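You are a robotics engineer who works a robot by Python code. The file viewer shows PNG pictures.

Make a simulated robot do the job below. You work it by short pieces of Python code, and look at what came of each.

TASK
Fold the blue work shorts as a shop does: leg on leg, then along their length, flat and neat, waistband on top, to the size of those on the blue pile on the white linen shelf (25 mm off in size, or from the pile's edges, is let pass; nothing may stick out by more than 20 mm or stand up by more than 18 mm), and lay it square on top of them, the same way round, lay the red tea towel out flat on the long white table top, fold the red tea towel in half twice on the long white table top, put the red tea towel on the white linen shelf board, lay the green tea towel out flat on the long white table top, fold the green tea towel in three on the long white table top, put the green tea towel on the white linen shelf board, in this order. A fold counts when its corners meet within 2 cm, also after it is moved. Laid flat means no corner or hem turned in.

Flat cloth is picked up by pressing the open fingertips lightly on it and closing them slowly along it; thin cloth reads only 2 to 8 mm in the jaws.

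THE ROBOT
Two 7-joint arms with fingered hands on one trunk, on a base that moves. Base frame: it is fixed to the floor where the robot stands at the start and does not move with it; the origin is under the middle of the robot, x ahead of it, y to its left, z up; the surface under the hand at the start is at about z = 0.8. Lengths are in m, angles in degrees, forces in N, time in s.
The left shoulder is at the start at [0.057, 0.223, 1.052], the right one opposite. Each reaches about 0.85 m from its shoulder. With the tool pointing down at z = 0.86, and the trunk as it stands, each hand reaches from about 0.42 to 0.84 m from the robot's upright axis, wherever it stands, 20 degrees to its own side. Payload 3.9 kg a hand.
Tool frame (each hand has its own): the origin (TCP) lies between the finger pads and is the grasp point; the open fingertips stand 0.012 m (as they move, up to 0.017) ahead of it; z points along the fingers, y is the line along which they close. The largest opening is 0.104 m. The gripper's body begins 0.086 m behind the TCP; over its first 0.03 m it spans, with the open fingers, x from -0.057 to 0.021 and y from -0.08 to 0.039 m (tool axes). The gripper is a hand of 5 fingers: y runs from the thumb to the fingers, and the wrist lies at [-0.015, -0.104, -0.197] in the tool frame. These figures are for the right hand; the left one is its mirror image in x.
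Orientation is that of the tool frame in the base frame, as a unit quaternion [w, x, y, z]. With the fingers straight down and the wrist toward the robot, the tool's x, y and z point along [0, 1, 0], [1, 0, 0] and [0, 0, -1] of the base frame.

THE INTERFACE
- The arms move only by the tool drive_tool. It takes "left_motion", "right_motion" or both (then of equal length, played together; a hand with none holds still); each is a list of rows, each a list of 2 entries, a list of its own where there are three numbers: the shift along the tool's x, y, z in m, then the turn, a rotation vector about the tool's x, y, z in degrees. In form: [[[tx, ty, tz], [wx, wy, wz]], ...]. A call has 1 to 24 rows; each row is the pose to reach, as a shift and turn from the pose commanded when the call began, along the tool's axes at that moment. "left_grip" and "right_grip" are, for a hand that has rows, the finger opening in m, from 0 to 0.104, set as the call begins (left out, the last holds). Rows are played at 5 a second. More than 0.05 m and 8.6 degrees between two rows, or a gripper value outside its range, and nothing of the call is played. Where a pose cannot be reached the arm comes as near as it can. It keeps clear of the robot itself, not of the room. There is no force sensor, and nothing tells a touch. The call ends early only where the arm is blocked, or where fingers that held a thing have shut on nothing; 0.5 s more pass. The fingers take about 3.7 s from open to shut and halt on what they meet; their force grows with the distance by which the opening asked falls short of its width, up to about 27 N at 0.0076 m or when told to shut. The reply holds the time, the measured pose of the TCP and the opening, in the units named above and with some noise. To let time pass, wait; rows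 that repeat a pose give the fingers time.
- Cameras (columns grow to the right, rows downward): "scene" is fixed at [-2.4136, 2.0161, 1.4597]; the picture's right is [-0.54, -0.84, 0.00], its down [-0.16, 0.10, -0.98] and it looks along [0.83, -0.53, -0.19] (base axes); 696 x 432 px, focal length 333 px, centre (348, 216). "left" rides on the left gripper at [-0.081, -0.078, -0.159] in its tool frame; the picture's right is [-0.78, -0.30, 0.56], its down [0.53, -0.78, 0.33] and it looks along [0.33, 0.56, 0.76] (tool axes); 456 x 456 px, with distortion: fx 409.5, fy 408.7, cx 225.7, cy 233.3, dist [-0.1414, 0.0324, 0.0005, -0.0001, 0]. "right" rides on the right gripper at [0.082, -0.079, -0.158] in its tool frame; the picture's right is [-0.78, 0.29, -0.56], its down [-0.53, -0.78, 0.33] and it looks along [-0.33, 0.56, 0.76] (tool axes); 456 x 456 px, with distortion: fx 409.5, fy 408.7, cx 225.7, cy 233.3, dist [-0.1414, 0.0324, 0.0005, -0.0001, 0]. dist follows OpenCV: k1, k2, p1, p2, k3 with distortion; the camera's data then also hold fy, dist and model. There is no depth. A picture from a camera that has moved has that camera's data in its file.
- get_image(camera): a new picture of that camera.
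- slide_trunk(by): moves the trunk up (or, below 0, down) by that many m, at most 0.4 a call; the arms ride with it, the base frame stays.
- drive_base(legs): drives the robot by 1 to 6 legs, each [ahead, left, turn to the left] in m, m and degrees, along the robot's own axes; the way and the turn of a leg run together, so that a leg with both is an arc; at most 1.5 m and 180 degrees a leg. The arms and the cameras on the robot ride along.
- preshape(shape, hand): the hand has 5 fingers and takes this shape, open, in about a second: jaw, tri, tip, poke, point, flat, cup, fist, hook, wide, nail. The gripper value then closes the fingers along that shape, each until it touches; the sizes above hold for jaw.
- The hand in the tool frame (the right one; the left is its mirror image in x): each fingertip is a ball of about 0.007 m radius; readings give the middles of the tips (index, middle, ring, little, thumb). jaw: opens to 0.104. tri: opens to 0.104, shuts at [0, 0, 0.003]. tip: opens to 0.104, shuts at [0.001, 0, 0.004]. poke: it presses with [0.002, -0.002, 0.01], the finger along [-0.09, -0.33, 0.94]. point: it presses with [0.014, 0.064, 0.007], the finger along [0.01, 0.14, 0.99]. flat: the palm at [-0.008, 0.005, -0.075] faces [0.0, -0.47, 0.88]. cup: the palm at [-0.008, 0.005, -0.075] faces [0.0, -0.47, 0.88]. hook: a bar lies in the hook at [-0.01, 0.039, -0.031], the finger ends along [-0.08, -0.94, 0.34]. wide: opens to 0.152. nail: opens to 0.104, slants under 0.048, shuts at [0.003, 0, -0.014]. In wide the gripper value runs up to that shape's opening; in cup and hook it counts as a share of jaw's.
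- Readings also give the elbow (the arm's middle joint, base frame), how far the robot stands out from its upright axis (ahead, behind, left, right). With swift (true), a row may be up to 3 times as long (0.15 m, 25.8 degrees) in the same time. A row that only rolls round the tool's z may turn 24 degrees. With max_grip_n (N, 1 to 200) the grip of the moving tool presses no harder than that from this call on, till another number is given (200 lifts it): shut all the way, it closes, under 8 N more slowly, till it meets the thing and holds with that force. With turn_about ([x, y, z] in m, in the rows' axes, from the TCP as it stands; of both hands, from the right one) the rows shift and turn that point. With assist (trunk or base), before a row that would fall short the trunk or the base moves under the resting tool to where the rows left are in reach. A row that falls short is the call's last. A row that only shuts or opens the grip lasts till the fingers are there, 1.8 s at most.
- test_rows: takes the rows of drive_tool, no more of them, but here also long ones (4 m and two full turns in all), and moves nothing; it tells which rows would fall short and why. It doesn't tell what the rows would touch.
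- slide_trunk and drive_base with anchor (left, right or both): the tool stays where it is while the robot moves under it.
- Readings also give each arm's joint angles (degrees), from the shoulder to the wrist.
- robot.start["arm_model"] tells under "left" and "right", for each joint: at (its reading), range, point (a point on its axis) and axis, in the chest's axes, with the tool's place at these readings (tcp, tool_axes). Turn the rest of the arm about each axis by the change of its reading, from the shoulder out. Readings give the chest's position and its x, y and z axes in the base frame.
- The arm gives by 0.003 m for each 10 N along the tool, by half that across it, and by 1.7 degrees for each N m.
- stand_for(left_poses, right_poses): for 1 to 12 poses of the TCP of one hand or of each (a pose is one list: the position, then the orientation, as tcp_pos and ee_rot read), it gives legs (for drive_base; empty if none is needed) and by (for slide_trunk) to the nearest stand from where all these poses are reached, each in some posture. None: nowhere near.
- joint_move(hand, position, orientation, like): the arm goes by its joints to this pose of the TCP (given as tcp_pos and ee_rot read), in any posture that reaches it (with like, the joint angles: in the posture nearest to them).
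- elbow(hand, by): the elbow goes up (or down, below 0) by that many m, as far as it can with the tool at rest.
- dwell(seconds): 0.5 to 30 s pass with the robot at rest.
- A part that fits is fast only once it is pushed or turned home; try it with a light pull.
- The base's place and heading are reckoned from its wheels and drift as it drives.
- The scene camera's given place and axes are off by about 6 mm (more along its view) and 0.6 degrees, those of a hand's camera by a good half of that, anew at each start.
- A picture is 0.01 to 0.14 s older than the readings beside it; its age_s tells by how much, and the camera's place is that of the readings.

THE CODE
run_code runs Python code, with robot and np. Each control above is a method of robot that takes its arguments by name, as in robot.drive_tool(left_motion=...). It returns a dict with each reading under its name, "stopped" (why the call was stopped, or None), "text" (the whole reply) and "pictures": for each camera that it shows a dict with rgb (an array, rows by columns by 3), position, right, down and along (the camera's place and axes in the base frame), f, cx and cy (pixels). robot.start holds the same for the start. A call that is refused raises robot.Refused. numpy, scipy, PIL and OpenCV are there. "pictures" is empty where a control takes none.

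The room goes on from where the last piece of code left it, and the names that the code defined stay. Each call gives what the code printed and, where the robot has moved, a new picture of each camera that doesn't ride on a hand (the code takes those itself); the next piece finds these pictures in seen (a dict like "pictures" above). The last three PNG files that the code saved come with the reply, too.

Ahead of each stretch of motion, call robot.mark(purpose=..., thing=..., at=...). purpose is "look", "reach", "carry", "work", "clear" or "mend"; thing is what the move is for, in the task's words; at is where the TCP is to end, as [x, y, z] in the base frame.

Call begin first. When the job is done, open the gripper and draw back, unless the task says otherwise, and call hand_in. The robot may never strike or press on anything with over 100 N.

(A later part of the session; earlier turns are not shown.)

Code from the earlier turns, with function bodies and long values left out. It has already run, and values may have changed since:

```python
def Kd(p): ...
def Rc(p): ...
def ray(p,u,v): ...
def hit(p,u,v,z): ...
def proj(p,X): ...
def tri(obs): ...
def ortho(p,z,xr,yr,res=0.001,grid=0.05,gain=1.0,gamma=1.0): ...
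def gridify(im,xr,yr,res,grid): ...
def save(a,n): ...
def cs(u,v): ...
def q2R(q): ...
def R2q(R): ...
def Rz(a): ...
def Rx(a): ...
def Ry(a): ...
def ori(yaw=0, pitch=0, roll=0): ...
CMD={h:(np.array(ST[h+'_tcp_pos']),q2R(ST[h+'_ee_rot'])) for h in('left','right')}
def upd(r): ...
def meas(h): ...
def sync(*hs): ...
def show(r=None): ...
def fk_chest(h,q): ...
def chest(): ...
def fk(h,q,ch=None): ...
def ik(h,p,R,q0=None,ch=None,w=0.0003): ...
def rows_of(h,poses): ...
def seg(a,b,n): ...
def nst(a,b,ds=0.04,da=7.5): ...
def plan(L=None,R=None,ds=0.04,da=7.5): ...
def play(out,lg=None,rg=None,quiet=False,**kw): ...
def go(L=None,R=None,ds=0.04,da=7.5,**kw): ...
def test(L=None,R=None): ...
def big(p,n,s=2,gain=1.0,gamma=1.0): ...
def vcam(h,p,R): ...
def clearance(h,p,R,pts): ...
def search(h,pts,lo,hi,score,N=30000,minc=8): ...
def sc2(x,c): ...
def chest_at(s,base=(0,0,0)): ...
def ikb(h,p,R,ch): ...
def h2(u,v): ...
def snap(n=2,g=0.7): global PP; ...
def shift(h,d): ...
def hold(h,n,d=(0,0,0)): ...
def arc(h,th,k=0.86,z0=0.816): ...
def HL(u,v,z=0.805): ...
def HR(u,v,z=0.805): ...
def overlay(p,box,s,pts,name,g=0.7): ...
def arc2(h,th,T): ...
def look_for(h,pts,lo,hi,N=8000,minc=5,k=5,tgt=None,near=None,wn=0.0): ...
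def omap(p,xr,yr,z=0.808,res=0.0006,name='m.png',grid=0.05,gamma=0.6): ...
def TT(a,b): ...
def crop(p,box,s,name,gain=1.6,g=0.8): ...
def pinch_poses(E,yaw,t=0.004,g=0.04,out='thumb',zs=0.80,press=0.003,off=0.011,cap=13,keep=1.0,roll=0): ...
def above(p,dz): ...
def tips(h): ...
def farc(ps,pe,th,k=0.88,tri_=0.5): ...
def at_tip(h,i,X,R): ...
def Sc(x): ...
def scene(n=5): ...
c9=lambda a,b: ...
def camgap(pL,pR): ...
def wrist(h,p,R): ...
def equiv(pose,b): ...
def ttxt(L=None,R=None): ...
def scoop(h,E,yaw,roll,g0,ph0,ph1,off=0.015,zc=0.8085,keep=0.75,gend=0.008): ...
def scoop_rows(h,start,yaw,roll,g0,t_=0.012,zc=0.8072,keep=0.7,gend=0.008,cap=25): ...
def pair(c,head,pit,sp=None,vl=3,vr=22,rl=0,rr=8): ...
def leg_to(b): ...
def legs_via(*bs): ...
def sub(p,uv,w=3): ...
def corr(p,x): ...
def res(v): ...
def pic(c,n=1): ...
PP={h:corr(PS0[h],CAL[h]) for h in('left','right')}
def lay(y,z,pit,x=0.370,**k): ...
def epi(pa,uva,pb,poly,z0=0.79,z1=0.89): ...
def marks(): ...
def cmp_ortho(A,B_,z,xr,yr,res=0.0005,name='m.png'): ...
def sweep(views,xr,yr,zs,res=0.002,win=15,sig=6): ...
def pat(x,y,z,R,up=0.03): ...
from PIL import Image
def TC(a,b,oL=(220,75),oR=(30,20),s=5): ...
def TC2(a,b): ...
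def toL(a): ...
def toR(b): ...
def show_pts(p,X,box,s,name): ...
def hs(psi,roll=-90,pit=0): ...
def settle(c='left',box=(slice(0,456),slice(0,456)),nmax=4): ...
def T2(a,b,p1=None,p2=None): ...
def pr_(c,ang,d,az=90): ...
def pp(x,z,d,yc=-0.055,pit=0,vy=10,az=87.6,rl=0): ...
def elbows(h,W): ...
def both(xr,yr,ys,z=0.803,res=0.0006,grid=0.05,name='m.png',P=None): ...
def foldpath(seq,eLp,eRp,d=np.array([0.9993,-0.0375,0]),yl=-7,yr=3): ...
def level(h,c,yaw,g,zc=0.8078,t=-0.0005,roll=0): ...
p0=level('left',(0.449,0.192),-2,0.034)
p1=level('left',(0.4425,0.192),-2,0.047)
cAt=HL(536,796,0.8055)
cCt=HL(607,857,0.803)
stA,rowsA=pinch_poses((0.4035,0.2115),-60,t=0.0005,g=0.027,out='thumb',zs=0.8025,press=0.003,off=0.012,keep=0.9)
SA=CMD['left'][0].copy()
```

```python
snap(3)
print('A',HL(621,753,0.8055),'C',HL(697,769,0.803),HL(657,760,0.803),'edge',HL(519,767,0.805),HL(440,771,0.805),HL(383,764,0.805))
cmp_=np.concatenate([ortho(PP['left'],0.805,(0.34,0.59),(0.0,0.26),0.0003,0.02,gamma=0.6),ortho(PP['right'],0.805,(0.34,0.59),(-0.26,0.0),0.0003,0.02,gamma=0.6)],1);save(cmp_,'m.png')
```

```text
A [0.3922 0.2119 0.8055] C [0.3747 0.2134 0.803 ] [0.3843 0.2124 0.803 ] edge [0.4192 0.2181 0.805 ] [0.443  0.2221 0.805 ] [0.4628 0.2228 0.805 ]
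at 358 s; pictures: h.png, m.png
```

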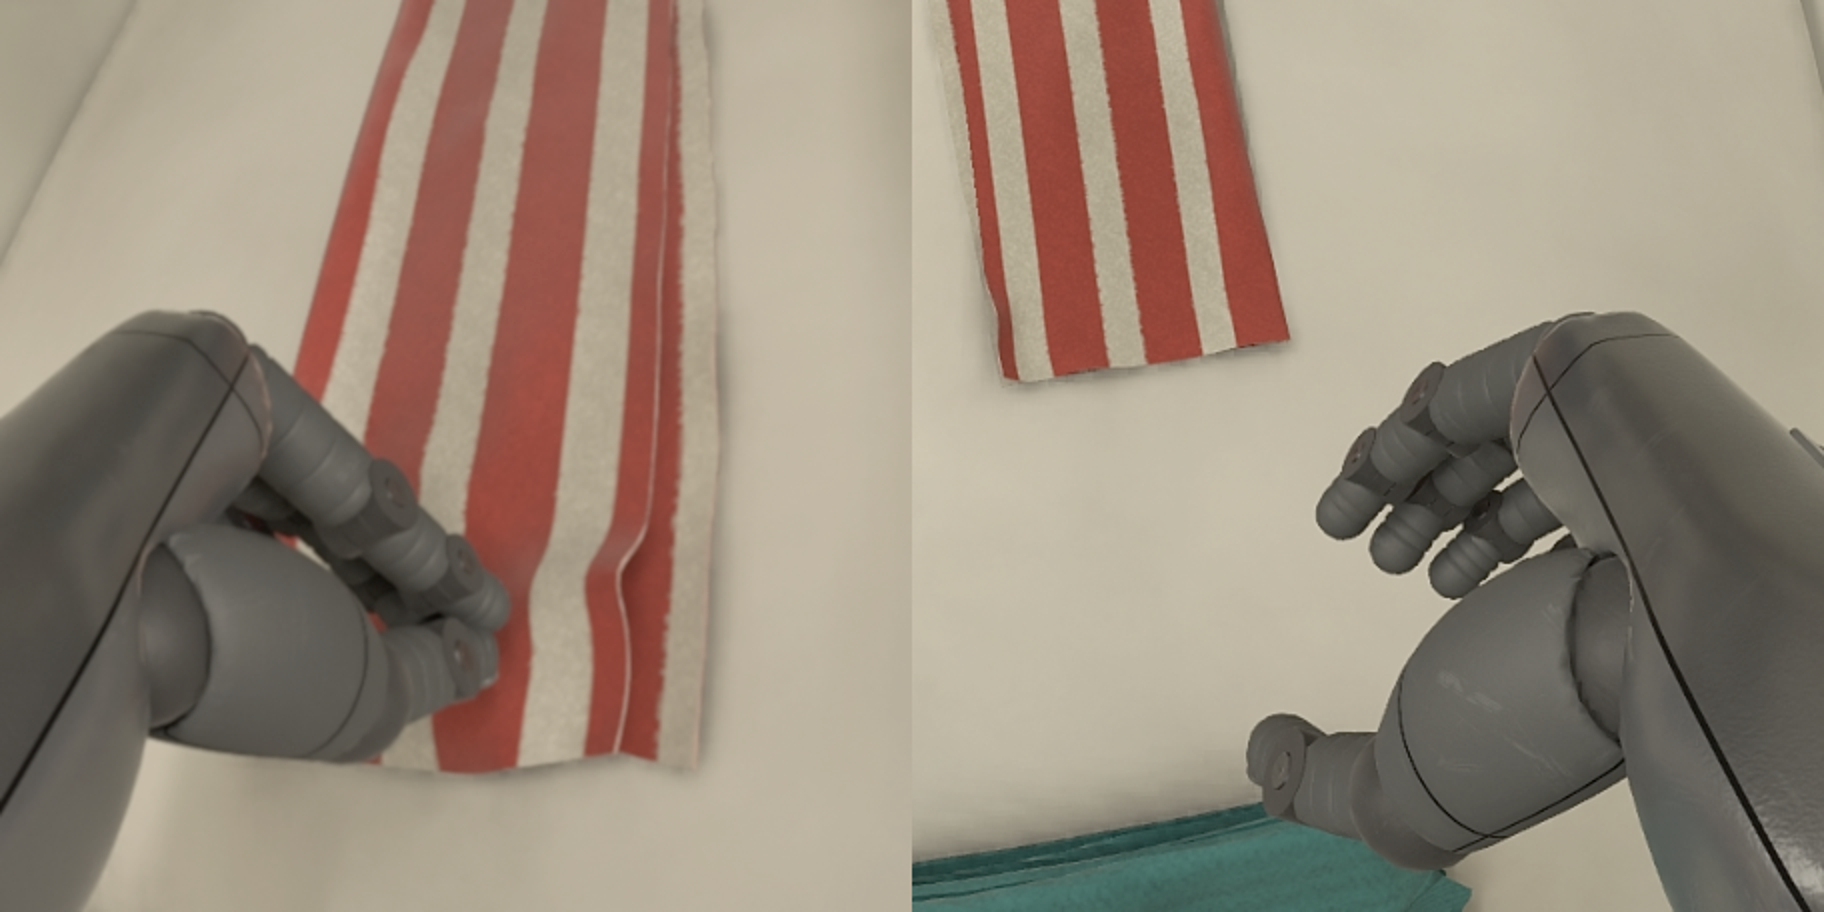

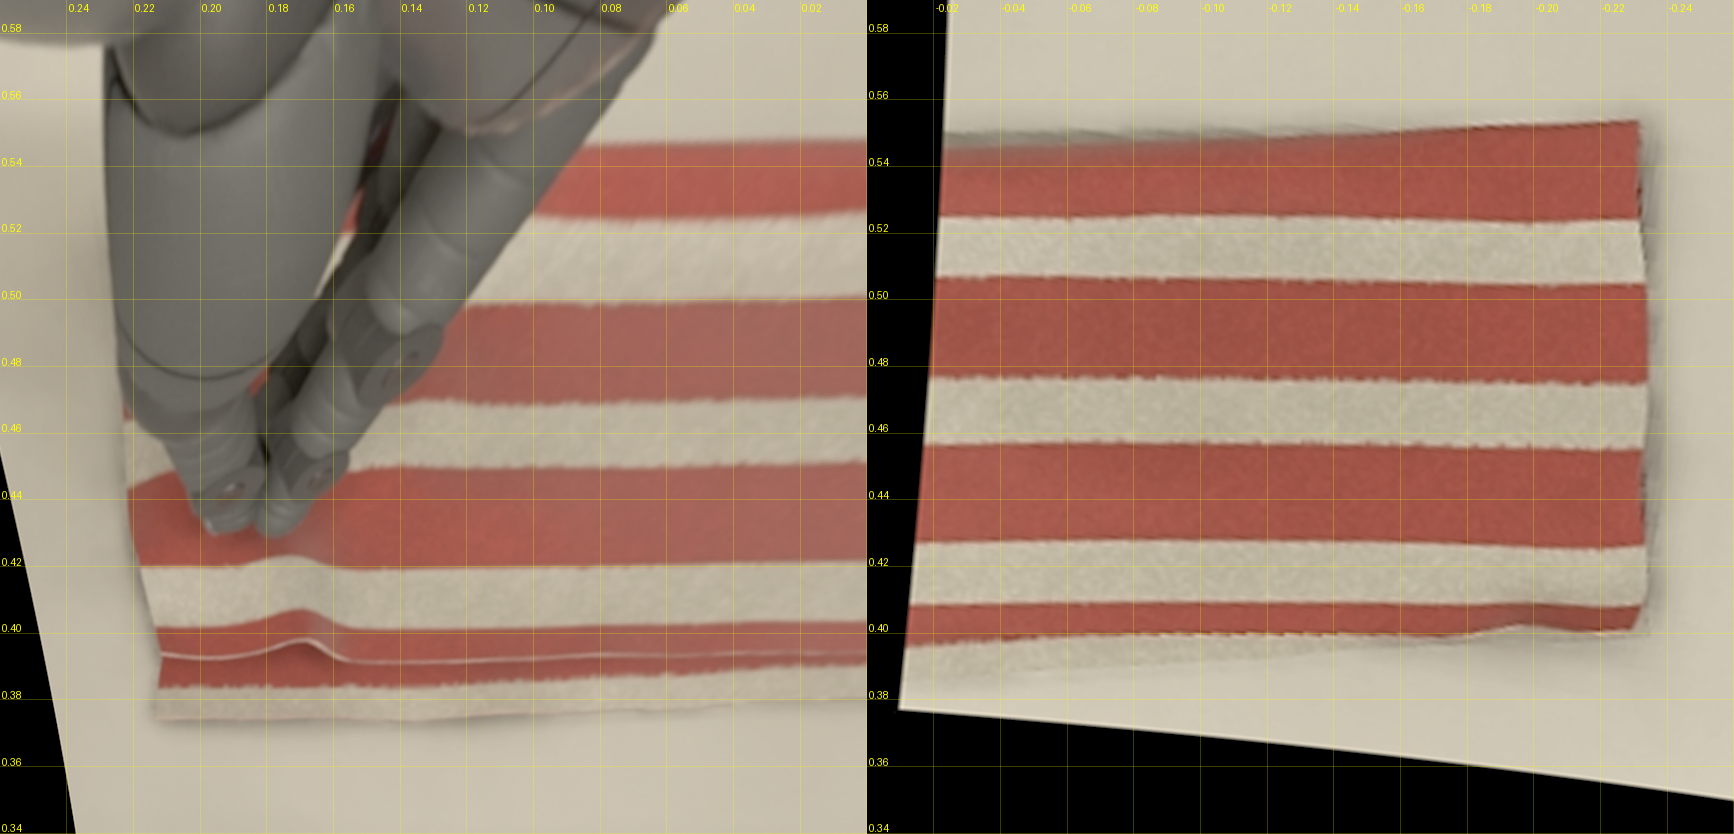

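```python
stA,rowsA=pinch_poses((0.411,0.216),-72,t=-0.0013,g=0.028,out='thumb',zs=0.8025,press=0.002,off=0.011,keep=0.85)
pl_={'left':seg(CMD['left'],above(stA,0.012),5)+seg(above(stA,0.012),stA,3)}
play(pl_,lg=0.028,quiet=True)
print(tips('left'),CMD['left'][0],meas('left')[0])
play({'left':rowsA+[rowsA[-1]]*2},lg=0.0,max_grip_n=10)
print(tips('left'))
SA=CMD['left'][0].copy()
snap(1)
```

```text
[[0.416  0.1826 0.8105]
 [0.432  0.1891 0.8094]
 [0.4492 0.1929 0.8129]
 [0.4624 0.1958 0.8248]
 [0.4096 0.2256 0.8089]] [0.41440208 0.20552948 0.81044883] [0.4156 0.2046 0.8126]
t 363.0 stop None base [-0.0013, -0.0489, -1.5] chest [-0.0129, -0.0463, 1.1485] trunk [-0.263, 0.129]
  left [0.4191 0.1957 0.8131] err [ 0.0015 -0.0001  0.0027] 0.5 gap 0.0 q [94.8, 67.5, -117.1, 106.3, 113.4, -35.8, -50.4]
  right [ 0.5008 -0.3482  1.0601] err [0.0008 0.0018 0.0001] 0.2 gap 0.0432 q [103.2, 44.5, -81.8, 69.3, 105.6, -98.5, -20.3]
[[0.4133 0.1935 0.8104]
 [0.4302 0.1951 0.8088]
 [0.4449 0.2044 0.8133]
 [0.4607 0.2074 0.8263]
 [0.4175 0.2032 0.8093]]
at 363 s; pictures: scene, h.png
```

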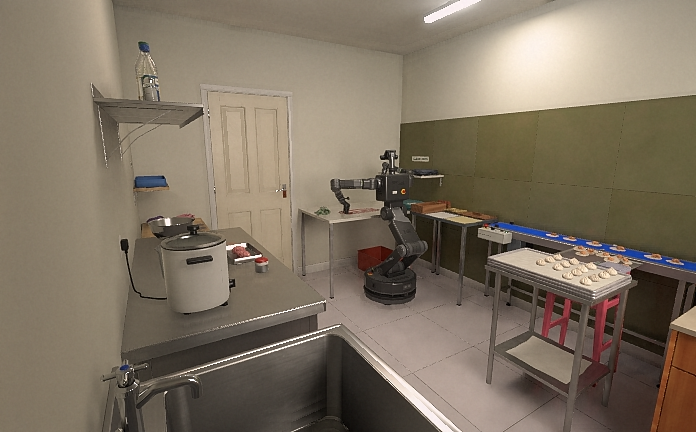

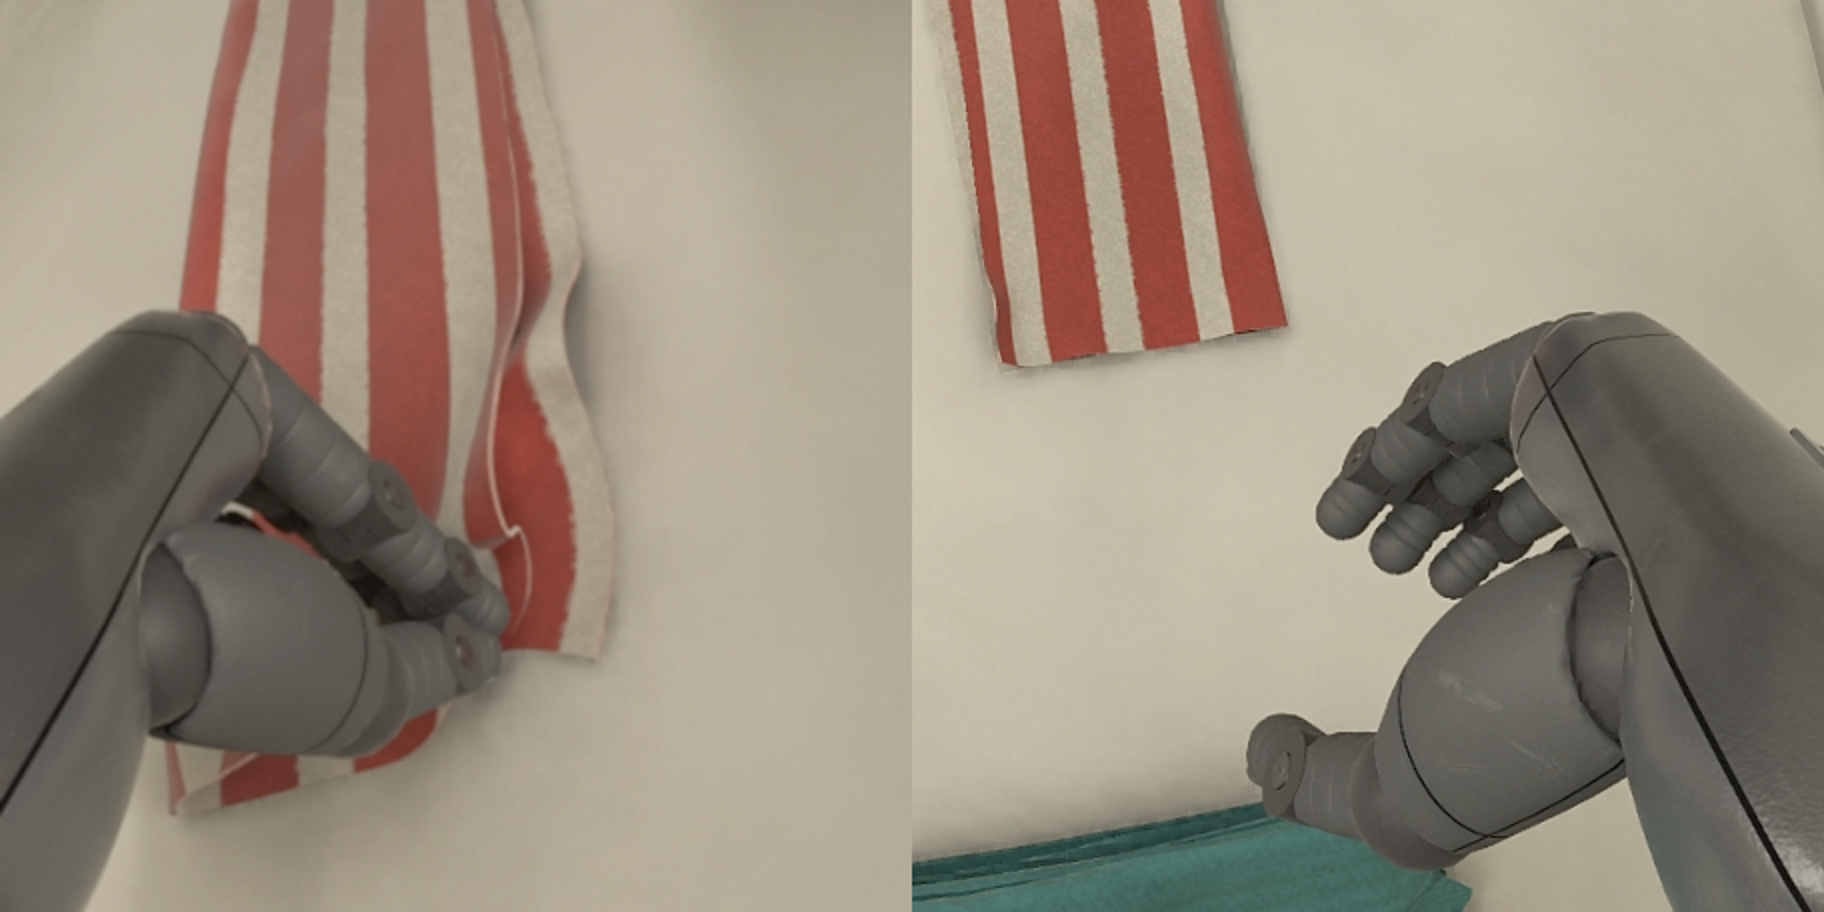

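```python
go([(SA+[0.008,-0.004,0.028],ori(-72,3,0))],None,ds=0.012)
snap(2)
omap(PP['left'],(0.34,0.59),(0.0,0.26),z=0.805,res=0.0003,grid=0.02)
```

```text
t 364.2 stop None base [-0.0012, -0.049, -1.5] chest [-0.0118, -0.0462, 1.1477] trunk [-0.263, 0.129]
  left [0.4261 0.1928 0.8373] err [ 0.0005  0.001  -0.0011] 0.3 gap 0.0 q [97.2, 69.0, -116.2, 106.5, 118.9, -37.2, -54.1]
  right [ 0.5012 -0.3483  1.0603] err [0.0012 0.0017 0.0003] 0.2 gap 0.0432 q [103.4, 44.6, -81.7, 69.4, 105.6, -98.6, -20.2]
at 364 s; pictures: scene, h.png, m.png
```

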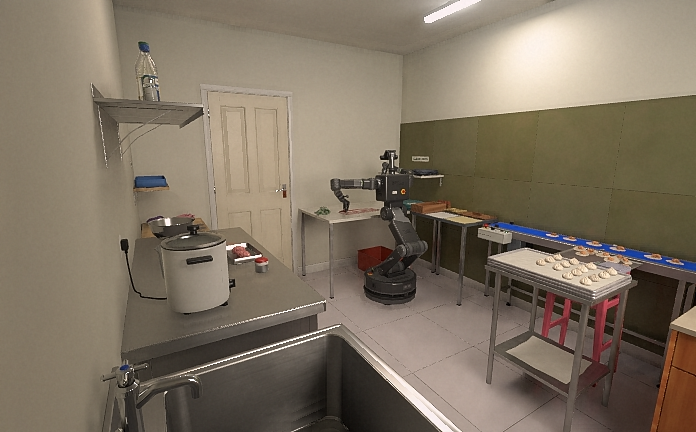

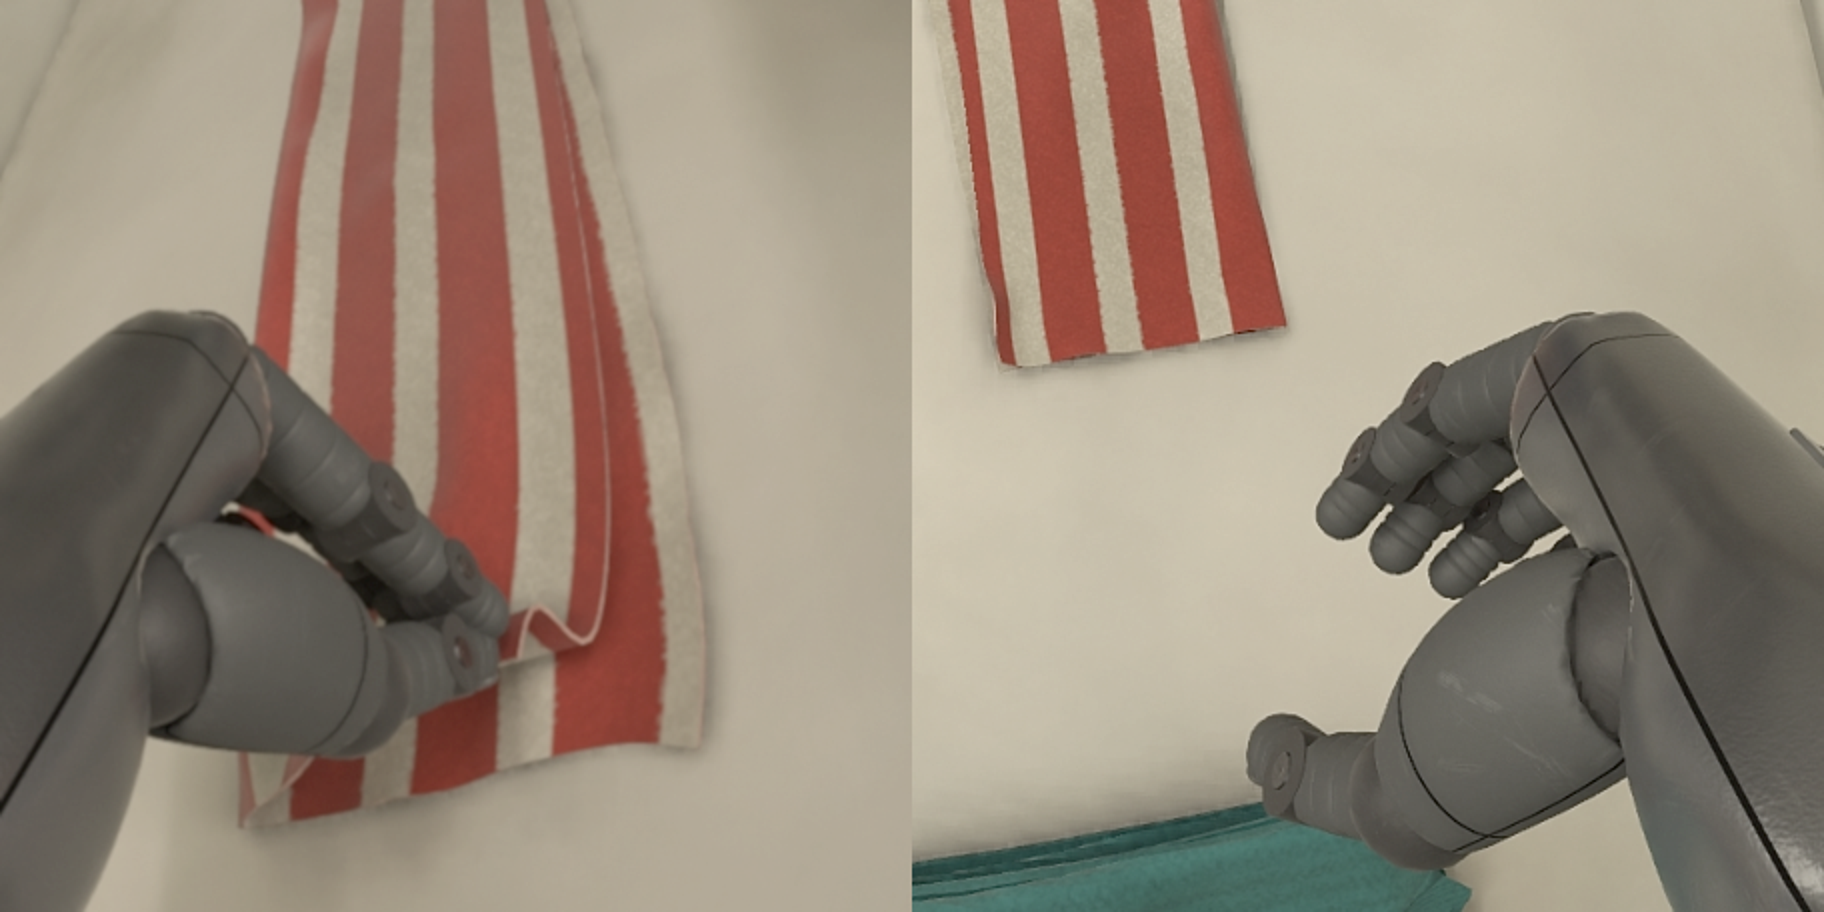

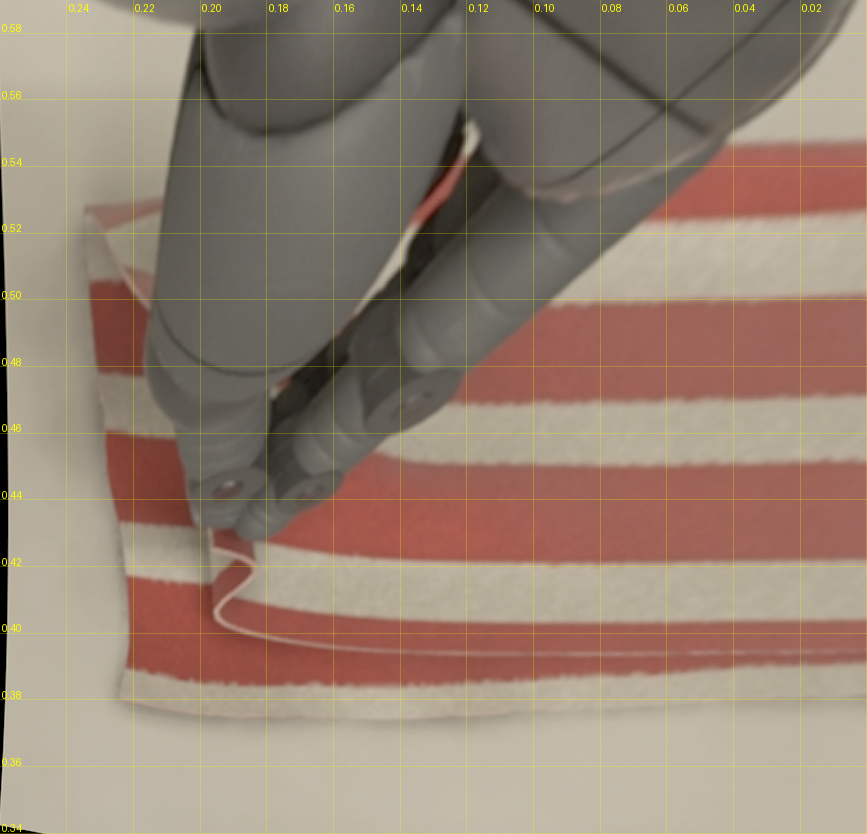

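```python
show()
R_=ori(-72,3,0)
W=[(np.array(p),R_) for p in [(0.455,0.183,0.875),(0.470,0.178,0.903),(0.436,0.192,0.874),(0.411,0.203,0.842),(0.402,0.207,0.826)]]
print(ttxt(W,None)[:30])
robot.mark(purpose='mend',thing='red tea towel',at=W[-1][0].tolist())
go(W,None,ds=0.018)
snap(2)
cmp_=np.concatenate([ortho(PP['left'],0.805,(0.33,0.58),(0.0,0.27),0.0003,0.02,gamma=0.6),ortho(PP['right'],0.805,(0.33,0.58),(-0.26,0.0),0.0003,0.02,gamma=0.6)],1);save(cmp_,'m.png')
```

```text
t 364.2 stop None base [-0.0012, -0.049, -1.5] chest [-0.0118, -0.0462, 1.1477] trunk [-0.263, 0.129]
  left [0.4261 0.1928 0.8373] err [ 0.0005  0.001  -0.0011] 0.3 gap 0.0 q [97.2, 69.0, -116.2, 106.5, 118.9, -37.2, -54.1]
  right [ 0.5012 -0.3483  1.0603] err [0.0012 0.0017 0.0003] 0.2 gap 0.0432 q [103.4, 44.6, -81.7, 69.4, 105.6, -98.6, -20.2]
every row is in reach
t 367.3 stop None base [-0.0012, -0.049, -1.5] chest [-0.0119, -0.0461, 1.1475] trunk [-0.263, 0.129]
  left [0.4025 0.2074 0.8245] err [ 0.0005  0.0004 -0.0015] 0.3 gap 0.0 q [94.2, 73.5, -115.2, 109.3, 117.2, -36.8, -56.0]
  right [ 0.5013 -0.3481  1.06  ] err [0.0013 0.0019 0.    ] 0.2 gap 0.0432 q [103.3, 44.6, -81.7, 69.3, 105.6, -98.6, -20.2]
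at 367 s; pictures: scene, h.png, m.png
```

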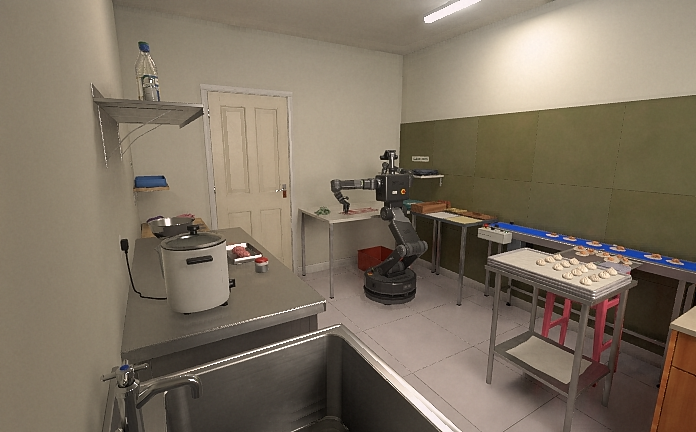

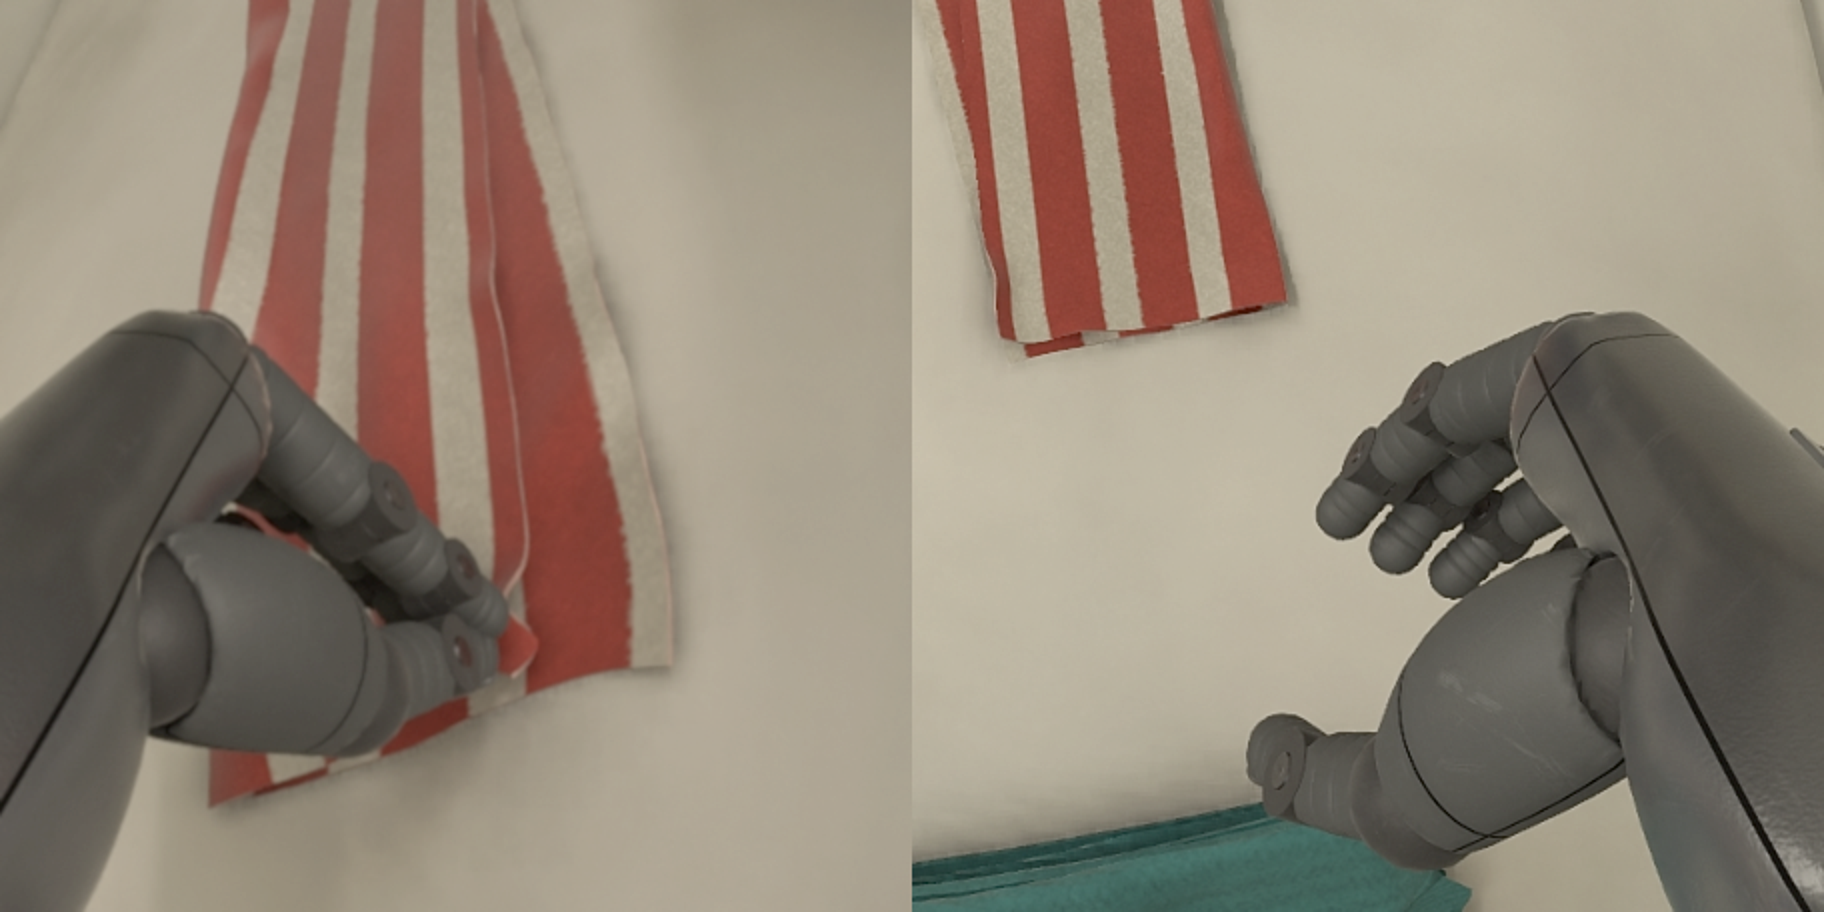

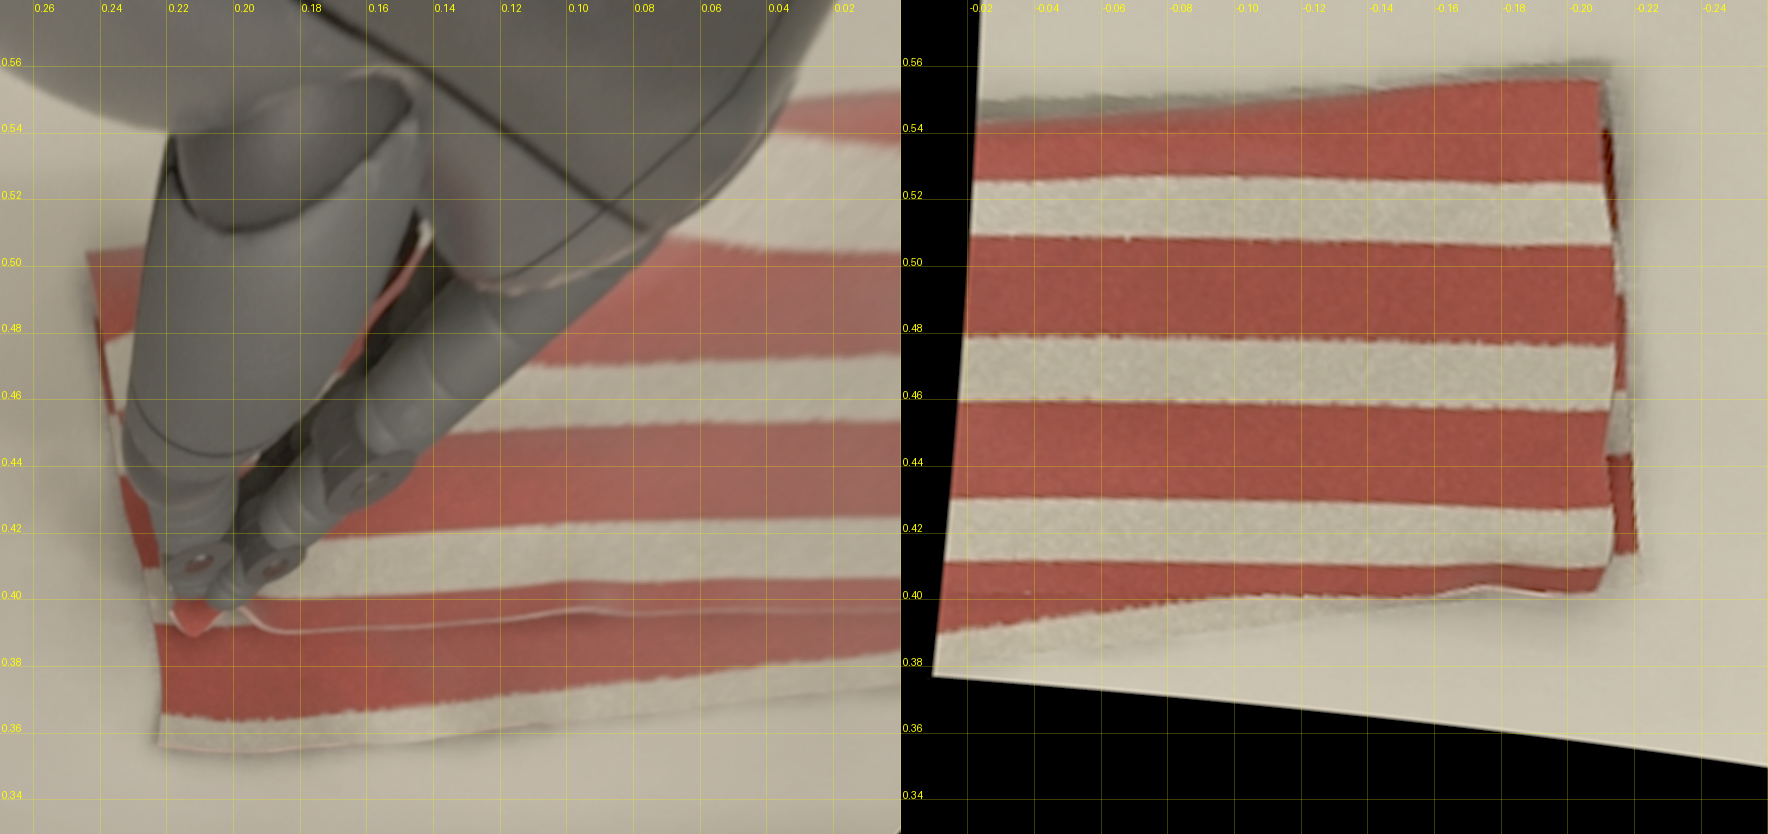

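```python
W=[(np.array([0.44,0.18,0.95]),ori(-60,6,0)),(np.array([0.50,0.10,1.2]),ori(-30,16,0)),(np.array([0.56,0.02,1.41]),ori(0,25,0))]
print(ttxt(W,None)[:40])
robot.mark(purpose='mend',thing='red tea towel',at=[0.43,0.10,1.41])
go(W,None,ds=0.035,lg=0.0,max_grip_n=18)
r_=robot.drive_base(legs=[leg_to((-0.13,0.03,-2.0))]);upd(r_);sync('left','right');show()
HP=CMD['left'][0].copy()
hp=[(HP[0]+dx,HP[1]+dy,z) for dx,dy in((0.06,-0.04),(-0.06,0.04)) for z in (0.9,1.0,1.15)]
VRs=look_for('right',hp,[HP[0]-0.2,HP[1]-0.42,0.95,-35,-10,35],[HP[0]+0.0,HP[1]-0.22,1.15,35,30,65],N=12000,minc=3,k=8)
print([elbows('right',[v])[0] for v in VRs])
sc=scene(2);crop(sc,(320,120,420,230),9,'s.png',gain=1.2)
```

```text
every row is in reach
t 372.3 stop None base [-0.0013, -0.049, -1.5] chest [-0.0115, -0.0477, 1.1479] trunk [-0.263, 0.129]
  left [0.5606 0.0216 1.4095] err [ 0.0006  0.0016 -0.0005] 0.3 gap 0.0 q [150.1, 17.9, -104.5, 67.3, 90.7, -74.0, 51.0]
  right [ 0.5013 -0.3496  1.0597] err [ 0.0013  0.0004 -0.0003] 0.2 gap 0.0432 q [103.3, 44.6, -81.7, 69.5, 105.6, -98.5, -20.2]
t 374.5 stop None base [-0.1292, 0.0294, -2.2] chest [-0.1422, 0.0299, 1.1479] trunk [-0.263, 0.128]
  left [0.4295 0.0936 1.4107] err [0. 0. 0.] 0.0 gap 0.0 q [150.2, 18.0, -104.5, 67.5, 90.6, -74.1, 51.1]
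  right [ 0.3672 -0.2779  1.0611] err [0. 0. 0.] 0.0 gap 0.0432 q [103.3, 44.6, -81.6, 69.4, 105.7, -98.7, -20.6]
0.395 [0.38, -0.129, 1.147, 25.0, 10.0, 48.0] 4 [ 90.  54. -66.  90. 125. -56.  15.] [ 0.31 -0.23  1.3 ]
0.383 [0.363, -0.203, 1.145, 35.0, -4.0, 41.0] 7 [ 97.  50. -67.  73. 125. -85.   7.] [ 0.33 -0.28  1.32]
0.381 [0.271, -0.139, 1.132, 16.0, 1.0, 42.0] 8 [ 98.  71. -72. 118. 112. -56.  44.] [ 0.2 -0.2  1.3]
0.376 [0.425, -0.137, 1.136, 33.0, -1.0, 59.0] 8 [ 90.  38. -65.  57. 134. -79.   7.] [ 0.41 -0.26  1.29]
0.375 [0.355, -0.168, 1.129, 34.0, 7.0, 37.0] 24 [ 94.  57. -69.  89. 125. -67.   6.] [ 0.29 -0.25  1.29]
0.365 [0.333, -0.147, 1.138, 25.0, 8.0, 44.0] 15 [ 91.  62. -67. 100. 123. -57.  20.] [ 0.26 -0.24  1.3 ]
0.363 [0.328, -0.134, 1.142, 23.0, 10.0, 46.0] 12 [ 90.  63. -67. 104. 121. -52.  23.] [ 0.25 -0.23  1.29]
0.351 [0.323, -0.172, 1.143, 23.0, 8.0, 40.0] 8 [ 97.  67. -72. 103. 122. -57.  20.] [ 0.24 -0.25  1.3 ]
575
[[0.085, -0.457, 1.141, 0.0], [0.102, -0.442, 1.168, 0.0], [-0.001, -0.503, 1.162, 0.0], [0.149, -0.393, 1.138, 0.0], [0.071, -0.467, 1.155, 0.0], [0.046, -0.482, 1.146, 0.0], [0.041, -0.485, 1.144, 0.0], [0.021, -0.494, 1.161, 0.0]]
at 378 s; pictures: scene, s.png
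```

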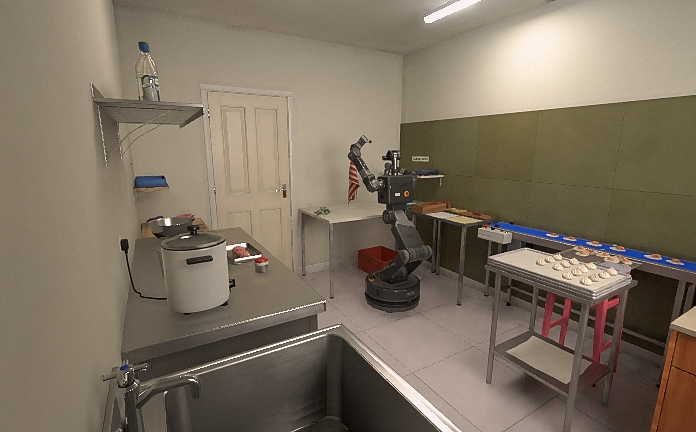

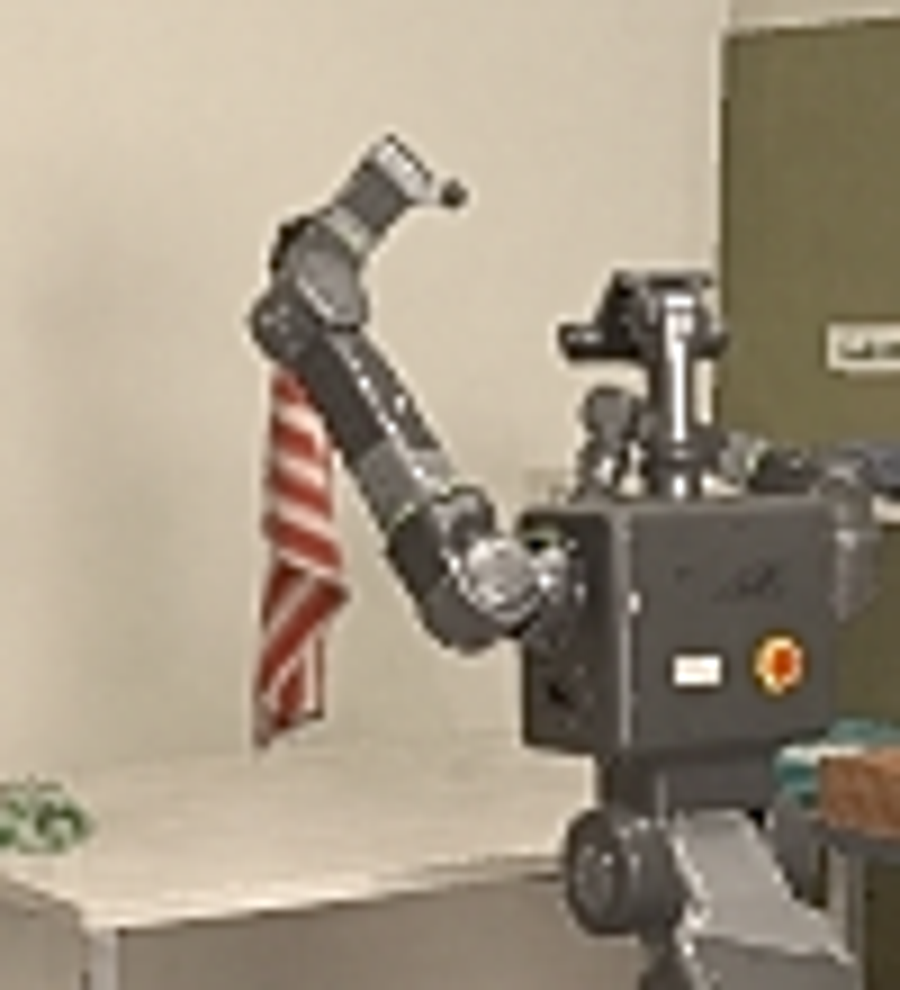

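```python
vR=(np.array([0.325,-0.16,1.115]),ori(22,10,46))
print(proj(vcam('right',*vR),np.array([(HP[0],HP[1],z) for z in (0.9,1.0,1.1,1.2)])).round(),ttxt(None,[vR])[:30])
robot.mark(purpose='reach',thing='red tea towel',at=[0.44,0.05,1.02])
go(None,[vR],rg=0.032)
settle('right');snap(2)
```

```text
[[151. 265.]
 [130. 205.]
 [103. 126.]
 [ 70.  22.]] every row is in reach
t 383.7 stop None base [-0.1292, 0.0295, -2.2] chest [-0.141, 0.0289, 1.1472] trunk [-0.263, 0.128]
  left [0.4314 0.093  1.4096] err [ 0.0019 -0.0006 -0.0011] 0.1 gap 0.0 q [150.1, 18.0, -104.4, 67.3, 90.7, -74.1, 50.8]
  right [ 0.3263 -0.1603  1.1141] err [ 0.0013 -0.0003 -0.0009] 0.3 gap 0.031 q [87.8, 68.1, -69.0, 105.2, 124.9, -49.6, 16.7]
settle 0 0.0
at 384 s; pictures: scene, h.png
```

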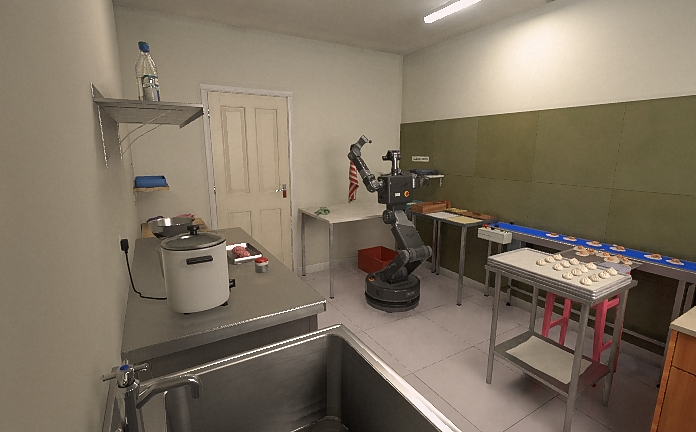

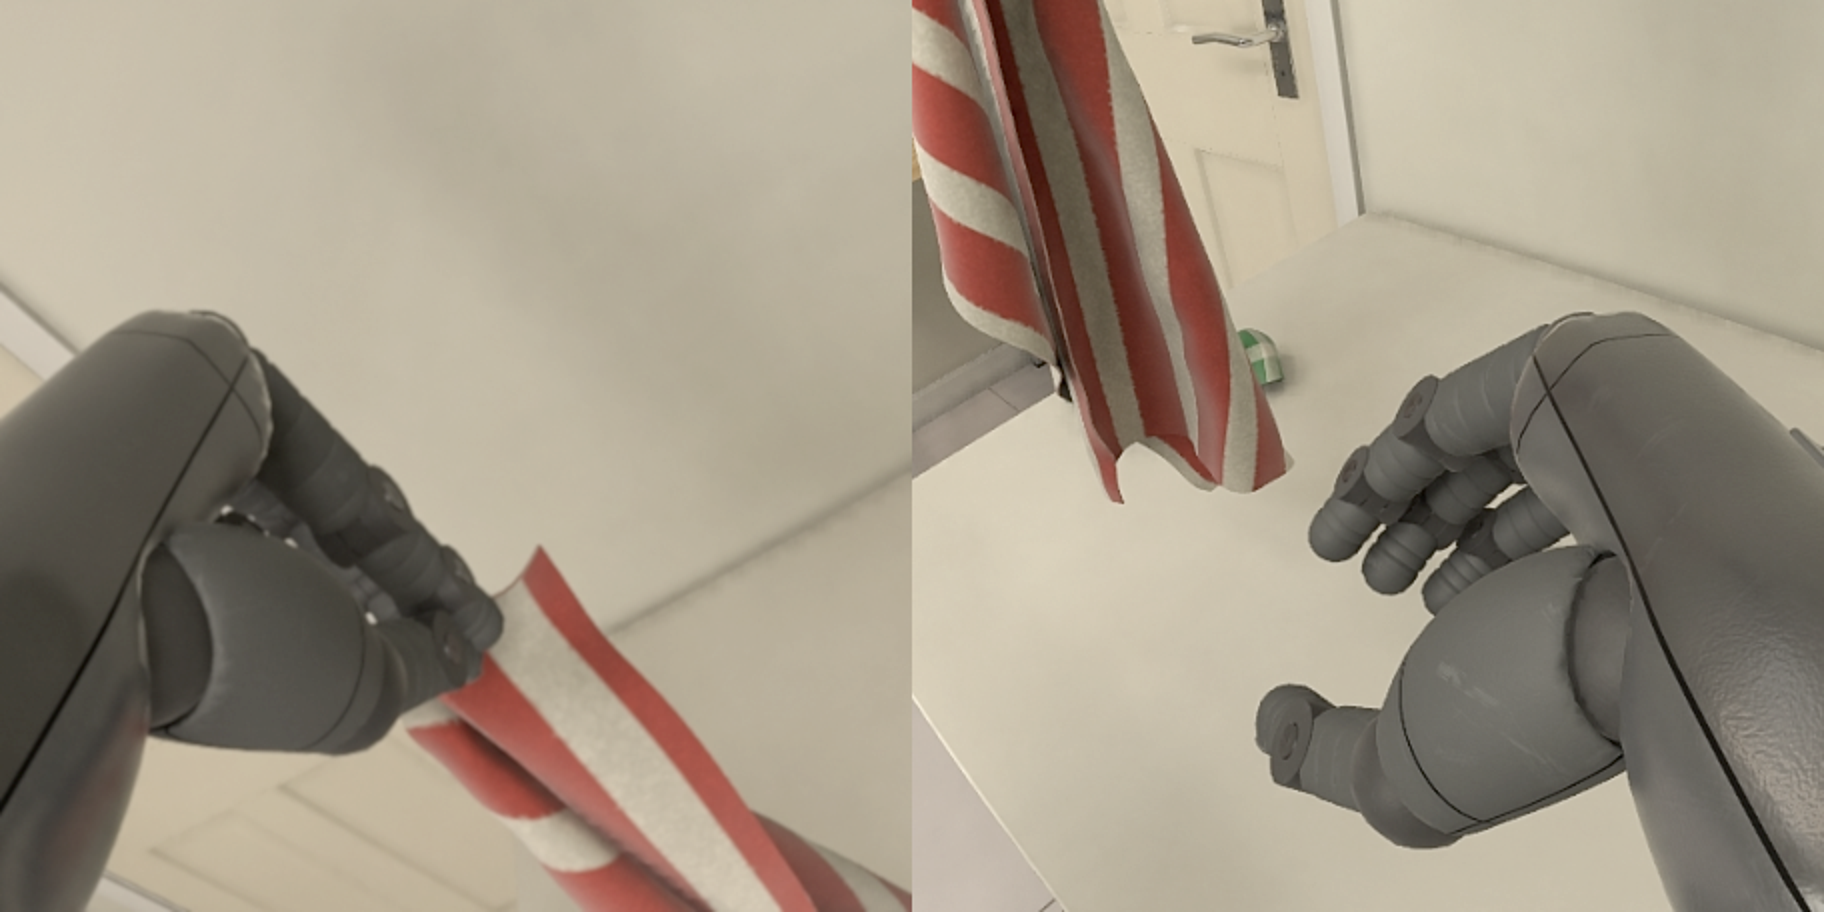

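```python
PA=PP['right'];print(PA['position'])
for z in (0.99,0.97,0.95): print(z,HR(1122,502,z))
B_=HR(1122,502,0.972)
yawB=-20
R_=ori(yawB,-5,55);out_=np.array([np.cos(np.radians(yawB-90)),np.sin(np.radians(yawB-90)),0])
pre=(B_+0.09*out_+[0,0,0.045],R_)
print(ttxt(None,[pre,(B_-0.015*out_+[0,0,0.02],R_)])[:40],proj(vcam('right',*pre),B_))
go(None,[pre],ds=0.035)
snap(1)
```

```text
[ 0.25274656 -0.25566066  1.26277685]
0.99 [0.3751 0.0562 0.99  ]
0.97 [0.3841 0.0791 0.97  ]
0.95 [0.3931 0.102  0.95  ]
every row is in reach [[125.54412578 319.74611213]]
t 385.4 stop None base [-0.1292, 0.0295, -2.2] chest [-0.1408, 0.0301, 1.1477] trunk [-0.263, 0.128]
  left [0.4312 0.094  1.4096] err [ 0.0017  0.0004 -0.0011] 0.1 gap 0.0 q [150.1, 18.0, -104.5, 67.5, 90.7, -74.1, 50.9]
  right [ 0.3537 -0.0079  1.0171] err [ 0.0013 -0.0001  0.0001] 0.1 gap 0.031 q [81.3, 45.7, -79.8, 126.1, 35.8, -58.3, 130.8]
at 386 s; pictures: scene, h.png
```

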